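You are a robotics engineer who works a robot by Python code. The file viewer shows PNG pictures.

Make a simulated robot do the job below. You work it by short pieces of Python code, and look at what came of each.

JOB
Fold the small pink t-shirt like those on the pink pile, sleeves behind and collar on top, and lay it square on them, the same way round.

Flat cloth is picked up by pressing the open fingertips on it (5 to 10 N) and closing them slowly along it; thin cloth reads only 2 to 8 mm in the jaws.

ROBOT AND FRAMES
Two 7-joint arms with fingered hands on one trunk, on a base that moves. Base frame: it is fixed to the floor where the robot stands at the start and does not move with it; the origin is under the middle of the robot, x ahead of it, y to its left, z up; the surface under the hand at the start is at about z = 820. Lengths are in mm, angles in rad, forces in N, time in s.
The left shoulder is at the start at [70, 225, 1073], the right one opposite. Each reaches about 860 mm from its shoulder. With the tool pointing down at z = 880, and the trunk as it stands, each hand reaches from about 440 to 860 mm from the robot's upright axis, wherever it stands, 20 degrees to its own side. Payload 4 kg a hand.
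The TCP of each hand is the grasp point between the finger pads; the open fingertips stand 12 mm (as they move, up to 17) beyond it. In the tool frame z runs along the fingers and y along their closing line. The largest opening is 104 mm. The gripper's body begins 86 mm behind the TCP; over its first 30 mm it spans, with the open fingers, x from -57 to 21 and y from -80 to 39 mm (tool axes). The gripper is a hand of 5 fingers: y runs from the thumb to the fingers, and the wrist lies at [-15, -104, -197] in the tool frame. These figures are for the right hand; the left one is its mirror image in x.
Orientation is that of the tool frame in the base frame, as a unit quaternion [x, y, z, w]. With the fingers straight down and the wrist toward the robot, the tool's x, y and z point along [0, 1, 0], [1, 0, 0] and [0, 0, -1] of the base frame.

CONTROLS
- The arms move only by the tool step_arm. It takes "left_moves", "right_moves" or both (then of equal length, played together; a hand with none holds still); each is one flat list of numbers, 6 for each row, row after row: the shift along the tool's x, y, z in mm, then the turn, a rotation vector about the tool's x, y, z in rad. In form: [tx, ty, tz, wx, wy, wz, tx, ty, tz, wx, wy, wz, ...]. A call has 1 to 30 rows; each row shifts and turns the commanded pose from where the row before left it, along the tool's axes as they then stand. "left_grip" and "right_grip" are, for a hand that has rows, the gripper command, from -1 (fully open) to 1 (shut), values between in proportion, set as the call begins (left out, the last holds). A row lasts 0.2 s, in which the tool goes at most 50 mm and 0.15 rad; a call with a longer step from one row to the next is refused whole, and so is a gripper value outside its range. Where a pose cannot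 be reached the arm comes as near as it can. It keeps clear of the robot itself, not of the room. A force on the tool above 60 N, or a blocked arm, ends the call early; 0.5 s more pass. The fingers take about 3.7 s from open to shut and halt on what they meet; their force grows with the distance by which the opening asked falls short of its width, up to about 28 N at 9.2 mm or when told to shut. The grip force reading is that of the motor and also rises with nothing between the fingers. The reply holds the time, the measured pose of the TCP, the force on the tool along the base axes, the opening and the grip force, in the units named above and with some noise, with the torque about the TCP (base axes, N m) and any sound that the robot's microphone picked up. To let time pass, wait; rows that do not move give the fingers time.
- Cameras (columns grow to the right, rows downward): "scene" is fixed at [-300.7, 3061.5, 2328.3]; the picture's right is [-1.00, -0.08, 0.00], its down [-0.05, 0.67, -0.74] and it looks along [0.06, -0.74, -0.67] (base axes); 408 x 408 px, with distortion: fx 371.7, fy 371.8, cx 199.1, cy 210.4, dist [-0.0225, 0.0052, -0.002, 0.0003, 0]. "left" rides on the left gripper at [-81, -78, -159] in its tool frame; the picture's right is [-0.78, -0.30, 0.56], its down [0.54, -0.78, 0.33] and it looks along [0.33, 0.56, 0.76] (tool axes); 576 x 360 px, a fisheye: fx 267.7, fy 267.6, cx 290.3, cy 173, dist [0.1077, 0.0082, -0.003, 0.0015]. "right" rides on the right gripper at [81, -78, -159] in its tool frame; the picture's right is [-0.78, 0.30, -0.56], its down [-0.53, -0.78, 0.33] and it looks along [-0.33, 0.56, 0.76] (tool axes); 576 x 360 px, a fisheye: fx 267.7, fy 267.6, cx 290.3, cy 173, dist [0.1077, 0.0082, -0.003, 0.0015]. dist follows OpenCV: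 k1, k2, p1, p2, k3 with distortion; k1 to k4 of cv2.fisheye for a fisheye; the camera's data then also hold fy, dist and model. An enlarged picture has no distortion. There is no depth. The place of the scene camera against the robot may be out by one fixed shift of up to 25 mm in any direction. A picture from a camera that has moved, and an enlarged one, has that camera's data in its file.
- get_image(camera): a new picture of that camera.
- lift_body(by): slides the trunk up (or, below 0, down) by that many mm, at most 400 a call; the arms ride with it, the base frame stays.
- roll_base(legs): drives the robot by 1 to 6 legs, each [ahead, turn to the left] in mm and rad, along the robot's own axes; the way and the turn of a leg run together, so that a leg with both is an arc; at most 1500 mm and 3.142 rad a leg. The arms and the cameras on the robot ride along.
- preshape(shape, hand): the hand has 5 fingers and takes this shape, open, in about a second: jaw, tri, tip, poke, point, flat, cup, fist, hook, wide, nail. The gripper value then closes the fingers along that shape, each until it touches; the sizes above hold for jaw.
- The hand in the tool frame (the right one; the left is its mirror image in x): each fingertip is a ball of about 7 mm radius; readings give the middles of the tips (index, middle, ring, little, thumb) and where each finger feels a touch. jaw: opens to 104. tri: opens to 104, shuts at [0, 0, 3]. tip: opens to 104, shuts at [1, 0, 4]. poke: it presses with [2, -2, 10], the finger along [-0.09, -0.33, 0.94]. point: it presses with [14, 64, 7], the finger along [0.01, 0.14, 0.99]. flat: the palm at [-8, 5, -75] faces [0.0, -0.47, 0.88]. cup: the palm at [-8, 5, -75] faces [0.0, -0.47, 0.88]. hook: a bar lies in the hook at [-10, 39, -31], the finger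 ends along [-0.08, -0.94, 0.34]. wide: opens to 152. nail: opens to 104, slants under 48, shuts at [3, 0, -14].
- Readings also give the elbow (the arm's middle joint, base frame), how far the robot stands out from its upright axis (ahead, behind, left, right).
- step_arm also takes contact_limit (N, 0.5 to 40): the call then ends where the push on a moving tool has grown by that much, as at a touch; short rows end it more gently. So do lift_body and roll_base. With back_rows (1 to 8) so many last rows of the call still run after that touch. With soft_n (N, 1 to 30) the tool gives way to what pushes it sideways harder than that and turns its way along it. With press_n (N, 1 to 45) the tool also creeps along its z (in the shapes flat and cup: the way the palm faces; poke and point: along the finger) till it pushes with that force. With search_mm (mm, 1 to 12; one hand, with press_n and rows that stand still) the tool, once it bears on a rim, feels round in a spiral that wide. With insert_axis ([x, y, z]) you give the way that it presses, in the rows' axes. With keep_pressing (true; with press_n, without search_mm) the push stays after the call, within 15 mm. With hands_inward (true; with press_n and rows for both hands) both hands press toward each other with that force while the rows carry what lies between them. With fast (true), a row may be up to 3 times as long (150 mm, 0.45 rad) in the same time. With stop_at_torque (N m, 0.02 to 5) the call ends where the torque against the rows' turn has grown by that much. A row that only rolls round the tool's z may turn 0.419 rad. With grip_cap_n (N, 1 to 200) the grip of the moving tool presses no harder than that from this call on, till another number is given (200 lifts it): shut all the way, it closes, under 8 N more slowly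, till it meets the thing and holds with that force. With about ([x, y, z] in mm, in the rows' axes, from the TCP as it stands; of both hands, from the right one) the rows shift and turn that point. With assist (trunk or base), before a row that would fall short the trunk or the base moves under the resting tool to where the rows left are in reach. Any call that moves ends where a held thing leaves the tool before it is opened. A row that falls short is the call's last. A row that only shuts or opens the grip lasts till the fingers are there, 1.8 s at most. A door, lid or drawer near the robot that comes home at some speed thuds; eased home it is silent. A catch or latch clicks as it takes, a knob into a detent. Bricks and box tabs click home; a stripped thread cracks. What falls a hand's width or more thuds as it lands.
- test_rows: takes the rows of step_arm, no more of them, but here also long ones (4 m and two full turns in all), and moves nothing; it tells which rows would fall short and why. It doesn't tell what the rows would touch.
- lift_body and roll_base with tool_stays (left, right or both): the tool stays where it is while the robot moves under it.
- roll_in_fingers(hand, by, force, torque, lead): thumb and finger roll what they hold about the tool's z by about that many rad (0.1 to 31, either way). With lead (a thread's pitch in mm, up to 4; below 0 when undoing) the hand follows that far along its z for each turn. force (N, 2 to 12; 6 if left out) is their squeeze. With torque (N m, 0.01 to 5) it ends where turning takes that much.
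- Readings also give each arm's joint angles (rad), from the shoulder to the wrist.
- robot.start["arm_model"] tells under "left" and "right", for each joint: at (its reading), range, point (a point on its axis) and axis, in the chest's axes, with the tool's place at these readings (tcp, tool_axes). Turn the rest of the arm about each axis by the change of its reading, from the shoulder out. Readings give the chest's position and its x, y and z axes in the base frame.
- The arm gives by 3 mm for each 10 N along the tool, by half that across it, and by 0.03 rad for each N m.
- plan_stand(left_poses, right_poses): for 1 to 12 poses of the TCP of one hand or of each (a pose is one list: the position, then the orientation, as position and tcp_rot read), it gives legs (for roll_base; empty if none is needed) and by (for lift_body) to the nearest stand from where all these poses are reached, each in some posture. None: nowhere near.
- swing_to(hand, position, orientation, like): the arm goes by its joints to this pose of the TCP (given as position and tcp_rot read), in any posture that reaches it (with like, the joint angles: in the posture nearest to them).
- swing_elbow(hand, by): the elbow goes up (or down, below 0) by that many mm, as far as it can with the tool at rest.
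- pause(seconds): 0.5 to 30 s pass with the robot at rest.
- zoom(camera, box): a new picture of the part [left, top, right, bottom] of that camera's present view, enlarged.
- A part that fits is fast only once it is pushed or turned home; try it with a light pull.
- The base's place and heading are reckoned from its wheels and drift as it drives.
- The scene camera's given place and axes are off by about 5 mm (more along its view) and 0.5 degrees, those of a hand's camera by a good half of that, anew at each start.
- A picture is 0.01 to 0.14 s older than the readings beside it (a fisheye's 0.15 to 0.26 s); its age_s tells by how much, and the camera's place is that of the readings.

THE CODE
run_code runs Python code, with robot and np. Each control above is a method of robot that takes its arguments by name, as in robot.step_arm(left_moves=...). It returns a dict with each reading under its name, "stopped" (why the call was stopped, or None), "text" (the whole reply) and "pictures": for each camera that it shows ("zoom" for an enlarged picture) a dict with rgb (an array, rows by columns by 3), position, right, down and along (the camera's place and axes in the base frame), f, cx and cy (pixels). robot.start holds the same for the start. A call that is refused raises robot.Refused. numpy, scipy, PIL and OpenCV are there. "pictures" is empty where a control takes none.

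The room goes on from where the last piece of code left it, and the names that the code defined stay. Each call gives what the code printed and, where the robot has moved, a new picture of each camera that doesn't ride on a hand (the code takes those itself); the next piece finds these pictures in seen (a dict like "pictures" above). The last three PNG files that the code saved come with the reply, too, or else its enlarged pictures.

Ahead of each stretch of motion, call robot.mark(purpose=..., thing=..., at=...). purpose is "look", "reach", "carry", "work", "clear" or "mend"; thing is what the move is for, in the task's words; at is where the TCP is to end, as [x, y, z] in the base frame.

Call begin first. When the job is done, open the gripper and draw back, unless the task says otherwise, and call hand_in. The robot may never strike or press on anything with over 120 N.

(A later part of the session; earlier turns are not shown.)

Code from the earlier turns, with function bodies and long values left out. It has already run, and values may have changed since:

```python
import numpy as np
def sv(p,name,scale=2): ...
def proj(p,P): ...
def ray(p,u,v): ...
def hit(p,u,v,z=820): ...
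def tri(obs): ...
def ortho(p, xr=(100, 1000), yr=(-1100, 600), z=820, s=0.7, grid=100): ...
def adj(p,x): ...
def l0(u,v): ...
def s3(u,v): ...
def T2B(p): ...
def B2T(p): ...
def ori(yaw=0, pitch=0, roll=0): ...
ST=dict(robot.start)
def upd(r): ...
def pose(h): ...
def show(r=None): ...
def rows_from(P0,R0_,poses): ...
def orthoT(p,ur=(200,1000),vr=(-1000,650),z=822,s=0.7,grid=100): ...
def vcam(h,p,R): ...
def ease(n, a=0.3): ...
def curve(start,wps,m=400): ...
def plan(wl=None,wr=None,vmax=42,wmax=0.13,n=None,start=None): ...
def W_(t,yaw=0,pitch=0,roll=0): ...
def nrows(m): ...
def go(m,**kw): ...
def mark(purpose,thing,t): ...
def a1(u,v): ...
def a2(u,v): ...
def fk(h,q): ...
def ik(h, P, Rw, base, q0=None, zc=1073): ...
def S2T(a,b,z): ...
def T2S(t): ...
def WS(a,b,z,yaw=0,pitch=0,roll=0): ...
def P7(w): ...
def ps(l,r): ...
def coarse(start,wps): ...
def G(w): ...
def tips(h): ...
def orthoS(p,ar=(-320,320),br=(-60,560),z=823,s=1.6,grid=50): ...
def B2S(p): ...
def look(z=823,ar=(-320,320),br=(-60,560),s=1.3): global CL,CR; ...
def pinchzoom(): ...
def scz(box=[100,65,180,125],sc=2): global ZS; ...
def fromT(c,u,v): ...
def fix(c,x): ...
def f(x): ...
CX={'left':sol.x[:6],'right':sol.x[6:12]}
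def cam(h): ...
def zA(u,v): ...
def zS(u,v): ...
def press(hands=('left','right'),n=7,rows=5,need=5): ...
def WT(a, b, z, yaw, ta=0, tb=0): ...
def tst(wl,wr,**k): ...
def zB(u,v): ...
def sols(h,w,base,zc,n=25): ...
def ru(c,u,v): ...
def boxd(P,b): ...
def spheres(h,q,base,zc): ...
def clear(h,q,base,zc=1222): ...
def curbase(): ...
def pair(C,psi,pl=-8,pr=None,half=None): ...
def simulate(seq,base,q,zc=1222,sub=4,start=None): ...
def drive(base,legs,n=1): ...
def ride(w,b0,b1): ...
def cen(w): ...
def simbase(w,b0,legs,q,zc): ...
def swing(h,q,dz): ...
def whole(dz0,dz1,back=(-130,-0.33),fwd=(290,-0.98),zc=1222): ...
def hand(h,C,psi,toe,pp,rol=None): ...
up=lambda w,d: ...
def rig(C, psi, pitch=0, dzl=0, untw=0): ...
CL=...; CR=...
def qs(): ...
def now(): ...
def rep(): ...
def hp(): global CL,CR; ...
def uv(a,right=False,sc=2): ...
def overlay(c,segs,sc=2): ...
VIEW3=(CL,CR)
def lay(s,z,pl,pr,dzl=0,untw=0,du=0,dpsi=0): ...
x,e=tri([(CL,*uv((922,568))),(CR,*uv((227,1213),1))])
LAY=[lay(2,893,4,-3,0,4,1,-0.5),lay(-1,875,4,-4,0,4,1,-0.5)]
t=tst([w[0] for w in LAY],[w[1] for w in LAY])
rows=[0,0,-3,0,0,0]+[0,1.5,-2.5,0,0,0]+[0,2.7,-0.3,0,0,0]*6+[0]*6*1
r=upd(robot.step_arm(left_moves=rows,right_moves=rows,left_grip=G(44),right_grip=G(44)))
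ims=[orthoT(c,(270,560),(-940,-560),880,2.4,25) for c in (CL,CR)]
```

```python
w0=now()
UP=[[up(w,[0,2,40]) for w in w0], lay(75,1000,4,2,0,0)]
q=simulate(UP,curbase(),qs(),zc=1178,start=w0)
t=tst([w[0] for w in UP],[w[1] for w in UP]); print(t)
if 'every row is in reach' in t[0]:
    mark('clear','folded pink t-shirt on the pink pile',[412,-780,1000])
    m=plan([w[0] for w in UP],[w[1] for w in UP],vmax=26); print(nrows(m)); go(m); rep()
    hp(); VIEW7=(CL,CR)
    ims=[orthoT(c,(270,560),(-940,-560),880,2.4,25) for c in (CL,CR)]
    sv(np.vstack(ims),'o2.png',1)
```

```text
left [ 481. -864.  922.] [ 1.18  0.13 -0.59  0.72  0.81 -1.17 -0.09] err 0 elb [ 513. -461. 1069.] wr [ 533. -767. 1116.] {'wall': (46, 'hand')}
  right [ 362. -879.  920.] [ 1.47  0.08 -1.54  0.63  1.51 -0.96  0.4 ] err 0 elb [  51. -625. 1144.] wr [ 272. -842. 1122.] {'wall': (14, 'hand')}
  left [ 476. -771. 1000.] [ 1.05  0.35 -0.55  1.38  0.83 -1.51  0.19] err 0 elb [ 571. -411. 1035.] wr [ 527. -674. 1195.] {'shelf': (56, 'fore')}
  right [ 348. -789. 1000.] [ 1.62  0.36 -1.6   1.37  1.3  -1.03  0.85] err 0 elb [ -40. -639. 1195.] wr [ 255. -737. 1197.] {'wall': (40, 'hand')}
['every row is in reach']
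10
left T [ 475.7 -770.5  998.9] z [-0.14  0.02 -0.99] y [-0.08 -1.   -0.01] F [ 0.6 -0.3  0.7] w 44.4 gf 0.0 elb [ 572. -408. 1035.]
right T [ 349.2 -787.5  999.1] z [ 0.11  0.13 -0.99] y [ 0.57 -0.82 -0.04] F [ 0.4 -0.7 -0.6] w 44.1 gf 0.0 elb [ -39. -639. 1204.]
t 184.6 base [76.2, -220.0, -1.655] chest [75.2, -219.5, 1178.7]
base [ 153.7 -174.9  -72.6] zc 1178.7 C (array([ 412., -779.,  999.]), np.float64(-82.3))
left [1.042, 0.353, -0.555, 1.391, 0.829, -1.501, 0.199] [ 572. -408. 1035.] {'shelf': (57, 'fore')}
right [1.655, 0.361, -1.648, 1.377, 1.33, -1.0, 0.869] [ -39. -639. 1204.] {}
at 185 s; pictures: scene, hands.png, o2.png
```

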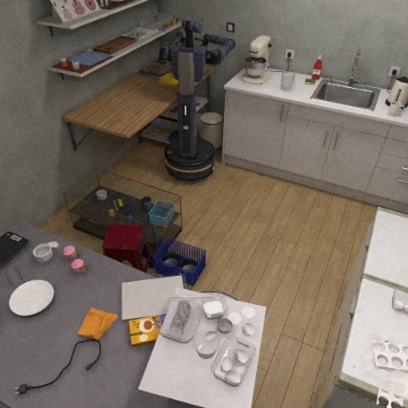

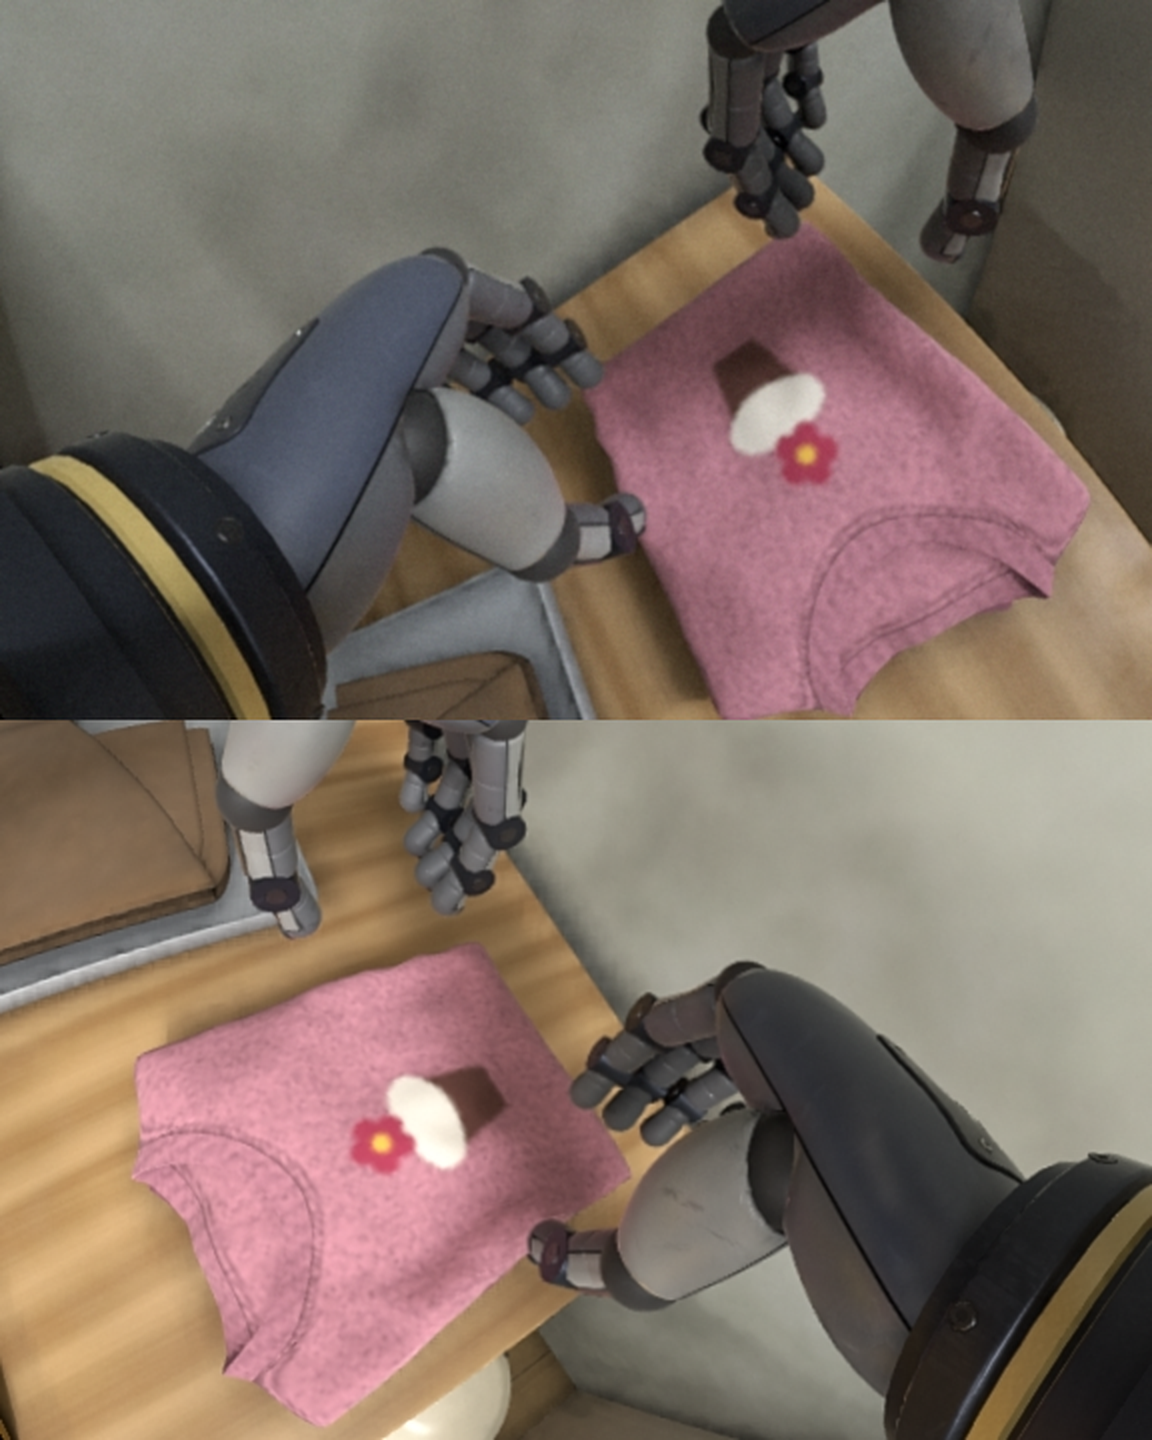

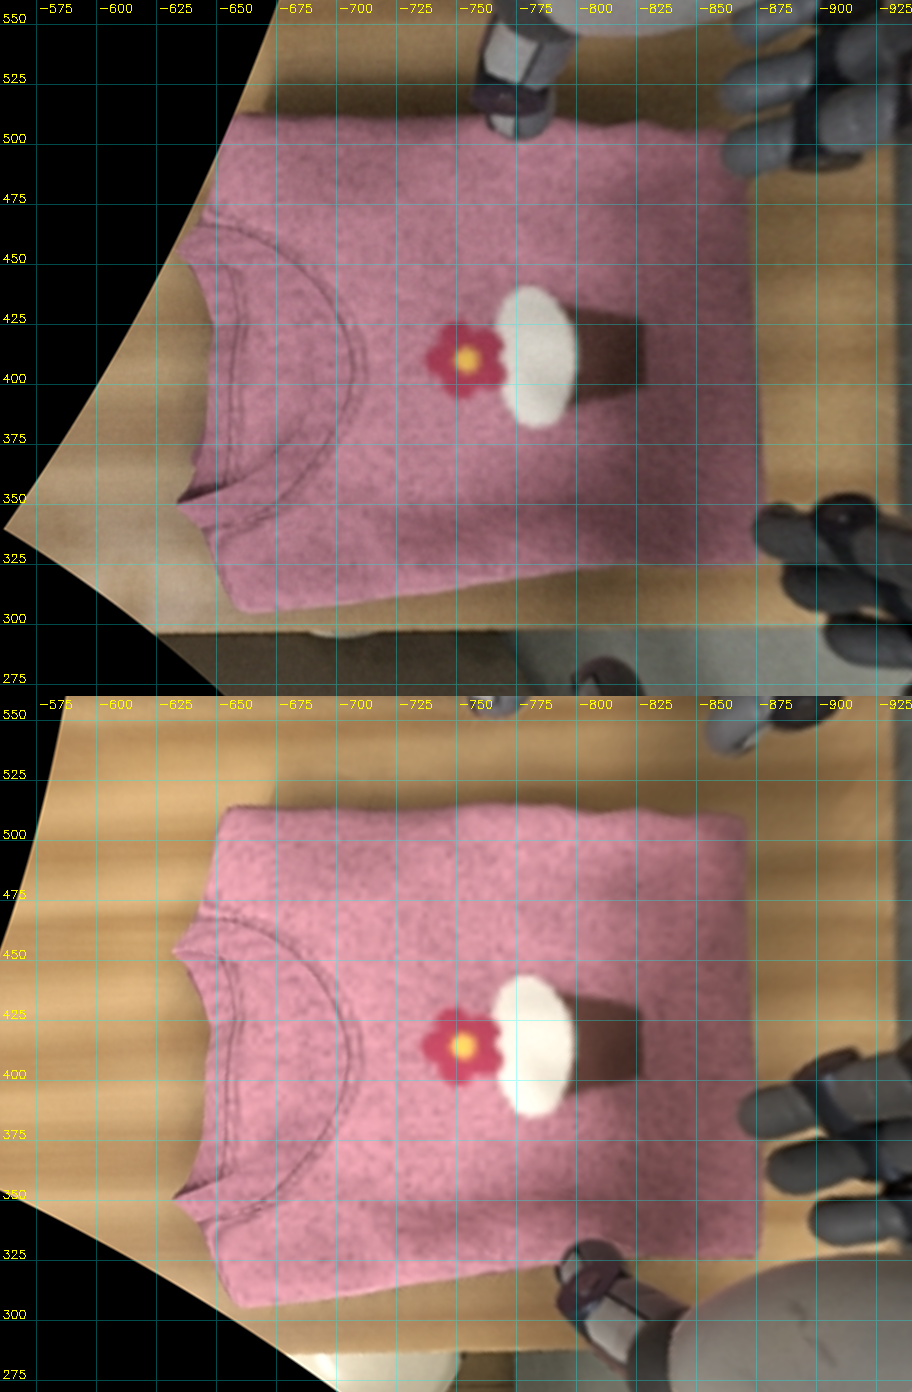

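```python
BK=[lay(200,1020,0,0,0,0,-8),lay(320,1015,-5,-5,0,0,-25)]
BK=[[up(a,[8,0,0]),up(b,[-15,0,0])] for a,b in BK]
q=simulate(BK,curbase(),qs(),zc=1178,start=now())
t=tst([w[0] for w in BK],[w[1] for w in BK]); print(t)
```

```text
left [ 467. -647. 1020.] [ 0.9   0.53 -0.46  1.87  0.96 -1.77  0.41] err 0 elb [ 612. -353. 1012.] wr [ 519. -563. 1221.] {'shelf': (46, 'fore')}
  right [ 317. -664. 1020.] [ 1.74  0.5  -1.64  1.88  1.25 -1.14  1.24] err 0 elb [ -86. -633. 1226.] wr [ 224. -619. 1219.] {'mixer': (36, 'upper')}
  left [ 442. -527. 1015.] [ 0.74  0.64 -0.34  2.26  1.13 -1.96  0.65] err 0 elb [ 631. -302.  992.] wr [ 495. -461. 1222.] {'shelf': (49, 'fore')}
  right [ 292. -545. 1015.] [ 1.76  0.51 -1.61  2.22  1.25 -1.25  1.58] err 0 elb [ -88. -631. 1233.] wr [ 200. -517. 1217.] {'mixer': (30, 'upper')}
['every row is in reach']
at 185 s; pictures: scene
```

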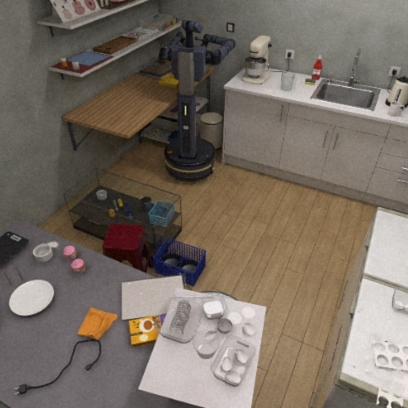

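```python
BK=[lay(200,1025,2,2,0,0,4),lay(305,1025,-3,-2,0,0,4)]
q=simulate(BK,curbase(),qs(),zc=1178,start=now())
t=tst([w[0] for w in BK],[w[1] for w in BK]); print(t)
wc=min([v[0] for h in('left','right') for v in clear(h,q[h],curbase(),1178).values()]+[99])
if 'every row is in reach' in t[0] and wc>30:
    mark('clear','folded pink t-shirt on the pink pile',cen(BK[-1])[0])
    m=plan([w[0] for w in BK],[w[1] for w in BK],vmax=28); print(nrows(m)); go(m,left_grip=-1,right_grip=-1); rep()
    hp(); VIEW8=(CL,CR)
    zs=[]
    for h,c in(('left',CL),('right',CR)):
        p=np.array(proj(c,T2B([408,-735,865]))).ravel()[:2]; x0=int(np.clip(p[0]-95,0,576-190)); y0=int(np.clip(p[1]-95,0,360-190))
        zs.append(fix(robot.zoom(camera=h,box=[x0,y0,x0+190,y0+190])['pictures']['zoom'],CX[h]))
    sv(np.hstack([z['rgb'] for z in zs]),'z2.png',1.5)
    ims=[orthoT(c,(270,560),(-940,-560),880,2.4,25) for c in zs]
    sv(np.vstack(ims),'o2.png',1)
```

```text
left [ 471. -647. 1025.] [ 0.89  0.54 -0.44  1.89  0.96 -1.75  0.41] err 0 elb [ 615. -349. 1011.] wr [ 523. -556. 1223.] {'shelf': (42, 'fore')}
  right [ 344. -664. 1025.] [ 1.75  0.42 -1.64  1.83  1.22 -1.15  1.28] err 0 elb [ -59. -635. 1231.] wr [ 251. -612. 1222.] {'mixer': (63, 'upper')}
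  left [ 464. -542. 1025.] [ 0.75  0.67 -0.31  2.2   1.13 -1.92  0.58] err 0 elb [ 638. -299. 1000.] wr [ 517. -469. 1229.] {'shelf': (39, 'fore')}
  right [ 337. -559. 1025.] [ 1.77  0.37 -1.61  2.08  1.22 -1.27  1.57] err 0 elb [ -45. -633. 1241.] wr [ 245. -521. 1225.] {'mixer': (64, 'upper')}
['every row is in reach']
12
left T [ 464.9 -542.7 1025.7] z [-0.15  0.16 -0.98] y [-0.08 -0.99 -0.15] F [ 0.4 -0.3  0.1] w 99.0 gf 0.0 elb [ 671. -278. 1043.]
right T [ 336.7 -560.  1024.8] z [ 0.11  0.19 -0.98] y [ 0.57 -0.82 -0.1 ] F [ 0.2  0.2 -0.6] w 98.3 gf 0.0 elb [ -44. -635. 1241.]
t 187.3 base [76.2, -220.0, -1.655] chest [75.0, -219.8, 1178.8]
base [ 153.7 -174.9  -72.6] zc 1178.8 C (array([ 401., -551., 1025.]), np.float64(-82.3))
left [0.859, 0.833, -0.489, 2.192, 1.239, -1.747, 0.644] [ 671. -278. 1043.] {'shelf': (20, 'fore')}
right [1.772, 0.372, -1.613, 2.087, 1.21, -1.272, 1.576] [ -44. -635. 1241.] {}
Traceback (most recent call last):
  File "code91", line 13, in <module>
    sv(np.hstack([z['rgb'] for z in zs]),'z2.png',1.5)
    ~~^^^^^^^^^^^^^^^^^^^^^^^^^^^^^^^^^^^^^^^^^^^^^^^^
  File "code2", line 6, in sv
    if scale!=1: im=im.resize((im.width*scale,im.height*scale),Image.LANCZOS)
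                    ~~~~~~~~~^^^^^^^^^^^^^^^^^^^^^^^^^^^^^^^^^^^^^^^^^^^^^^^^
TypeError: 'float' object cannot be interpreted as an integer
at 187 s; pictures: scene, hands.png
```

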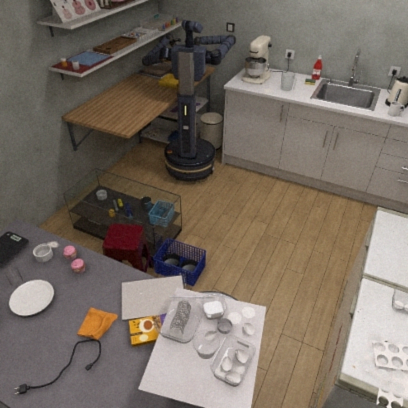

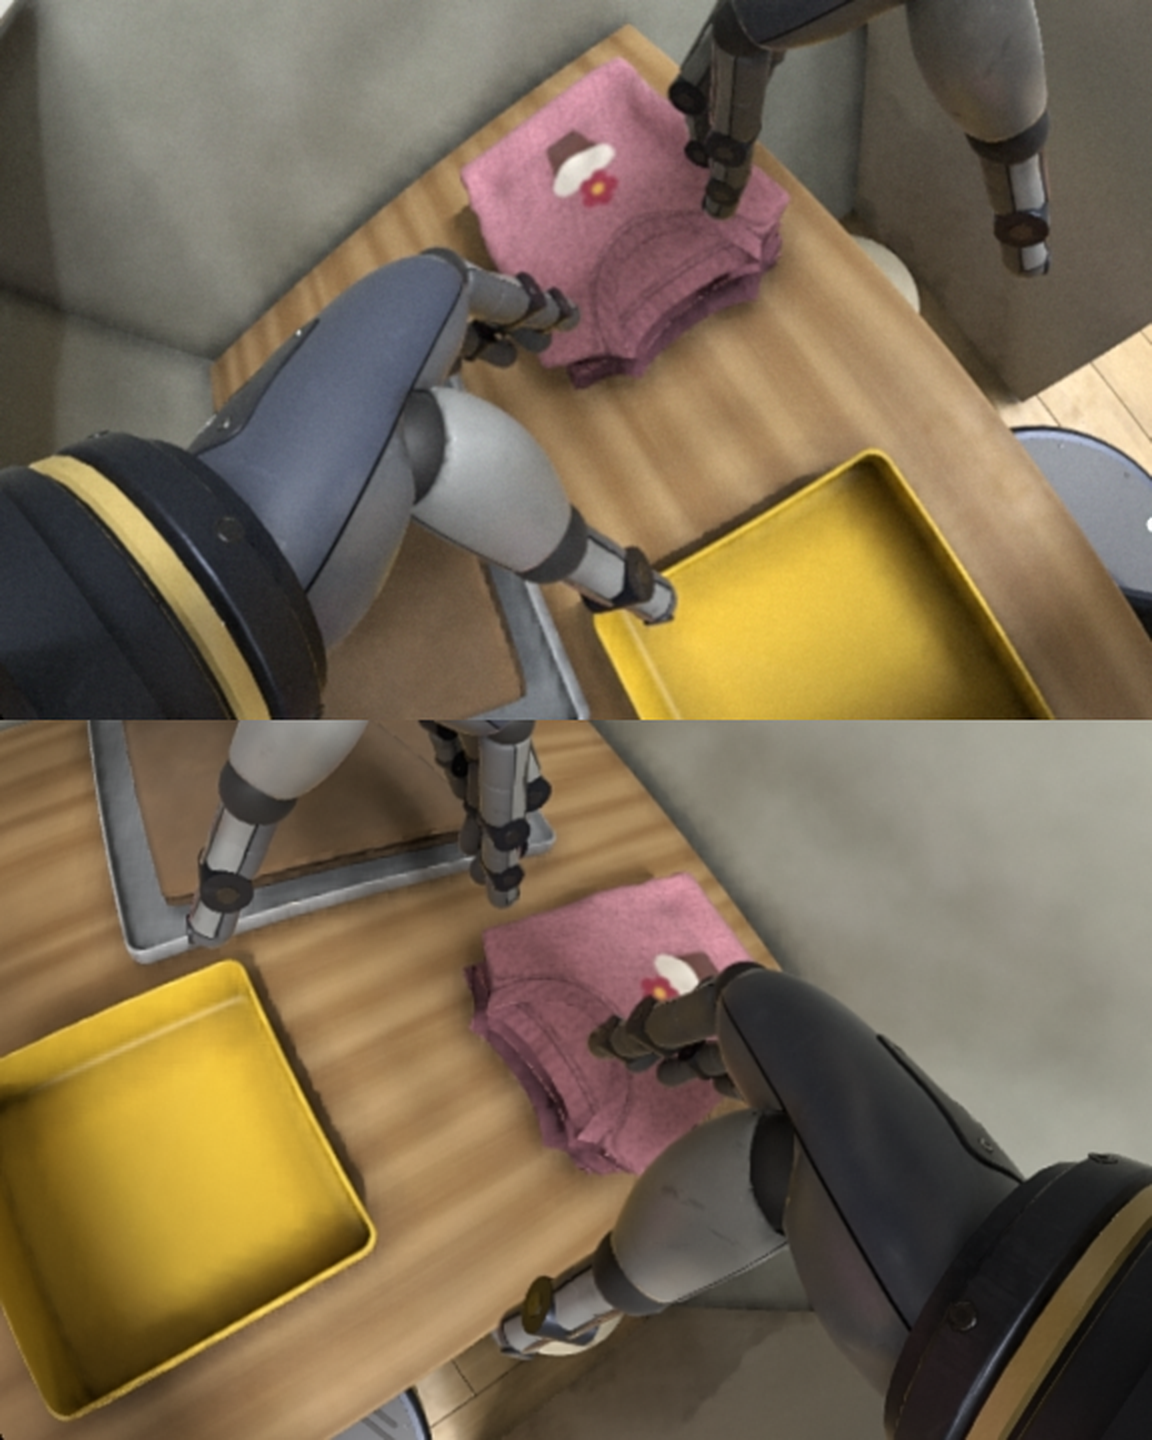

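```python
sv(np.hstack([z['rgb'] for z in zs]),'z2.png',1)
z2=[]
for h,c in(('left',CL),('right',CR)):
    p=np.array(proj(c,T2B([403,-645,860]))).ravel()[:2]; x0=int(np.clip(p[0]-65,0,576-130)); y0=int(np.clip(p[1]-65,0,360-130))
    z2.append(fix(robot.zoom(camera=h,box=[x0,y0,x0+130,y0+130])['pictures']['zoom'],CX[h]))
sv(np.vstack([z['rgb'] for z in z2]),'z3.png',2)
# before / after, same ortho plane
A=orthoT(VIEW3[0],(280,550),(-930,-600),860,2.4,25); Bm=orthoT(VIEW7[1],(280,550),(-930,-600),880,2.4,25); Cm=orthoT(zs[0],(280,550),(-930,-600),880,2.4,25); D=orthoT(zs[0],(280,550),(-930,-600),845,2.4,25)
sv(np.vstack([np.hstack([A,Bm]),np.hstack([Cm,D])]),'o2.png',1)
```

```text
at 187 s; pictures: z2.png, o2.png
```

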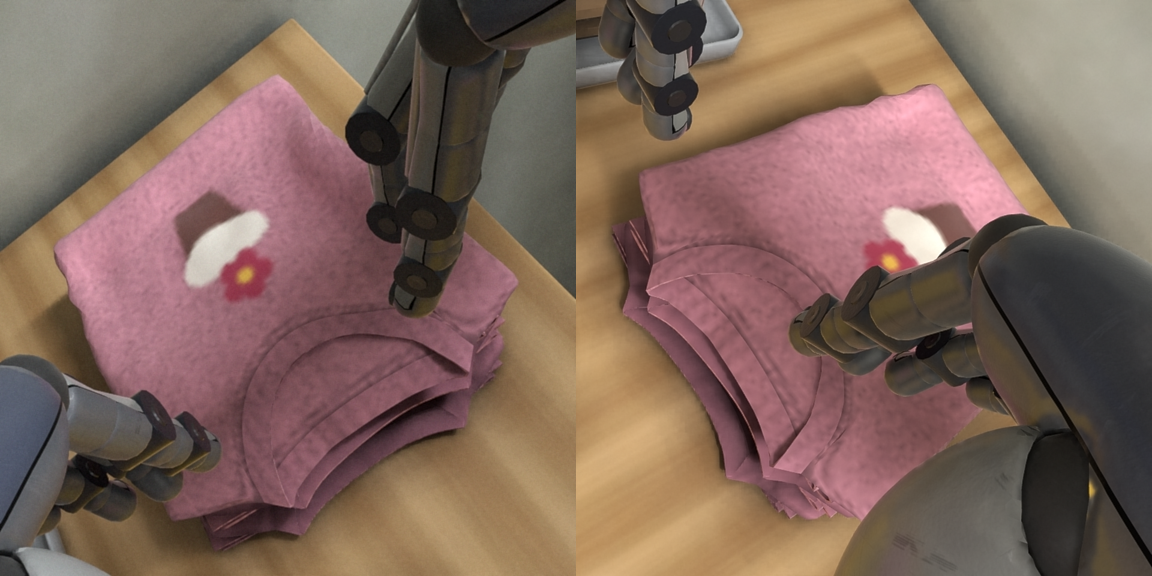

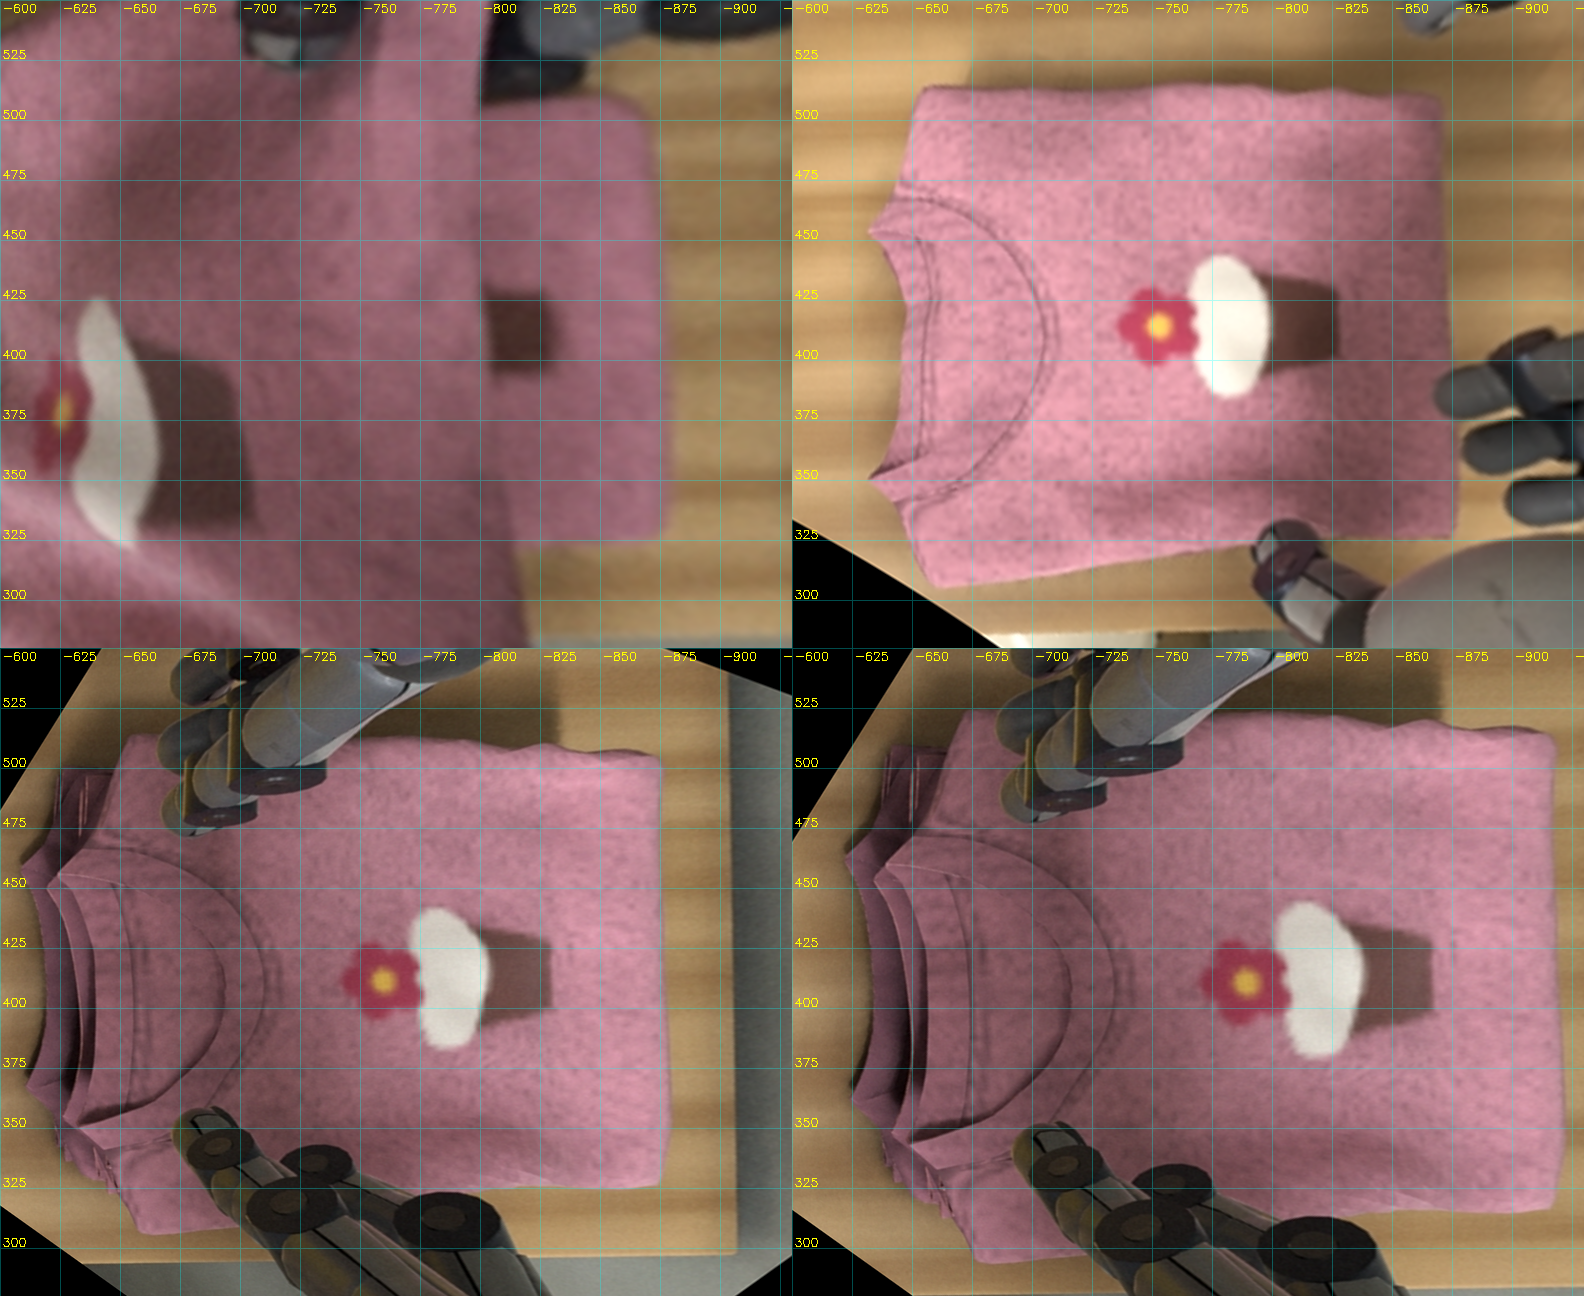

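View z3.png

```text
The path z3.png is not an absolute path, it should start with `/`. Maybe you meant /z3.png?
```

```python
import os; print(os.getcwd())
sv(np.hstack([z['rgb'] for z in z2]),'z4.png',1)
scz([90,0,280,190],1)
print(ST['left_gripper_width'],ST['right_gripper_width'],ST['left_wrist_force'],ST['right_wrist_force'])
```

```text
/workdir/runs/start0
99.0 98.3 [0.3, -0.4, 0.1] [0.3, 0.1, -0.6]
at 187 s; pictures: z4.png, sz.png
```

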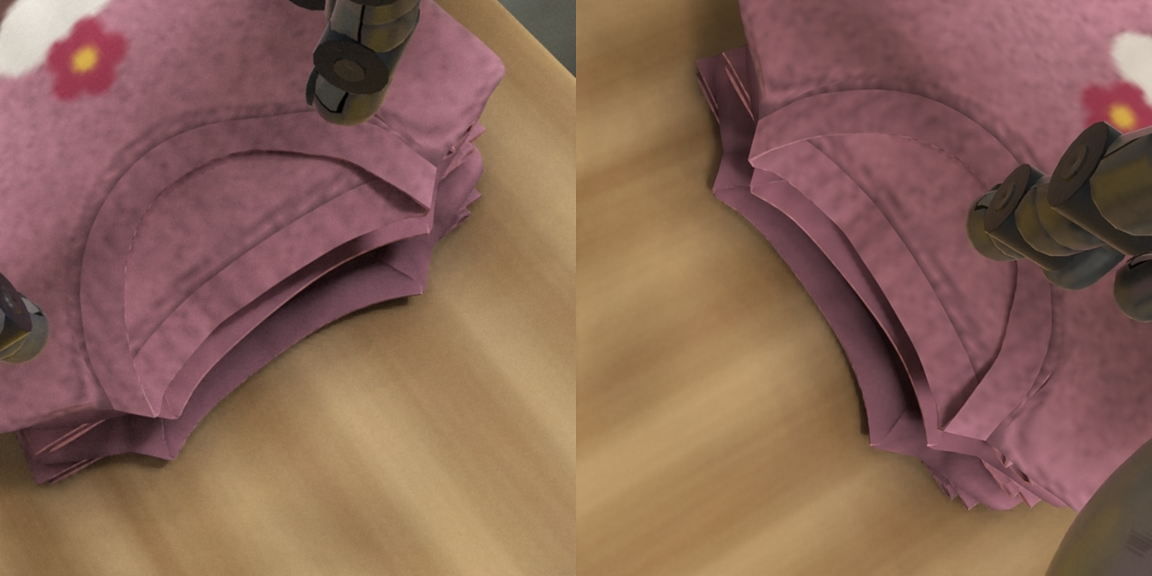

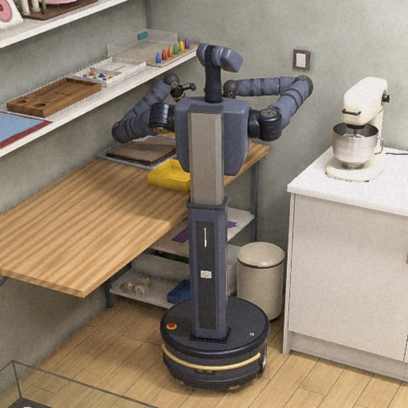

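Request:
hand_in()

```text
Handed in.
```

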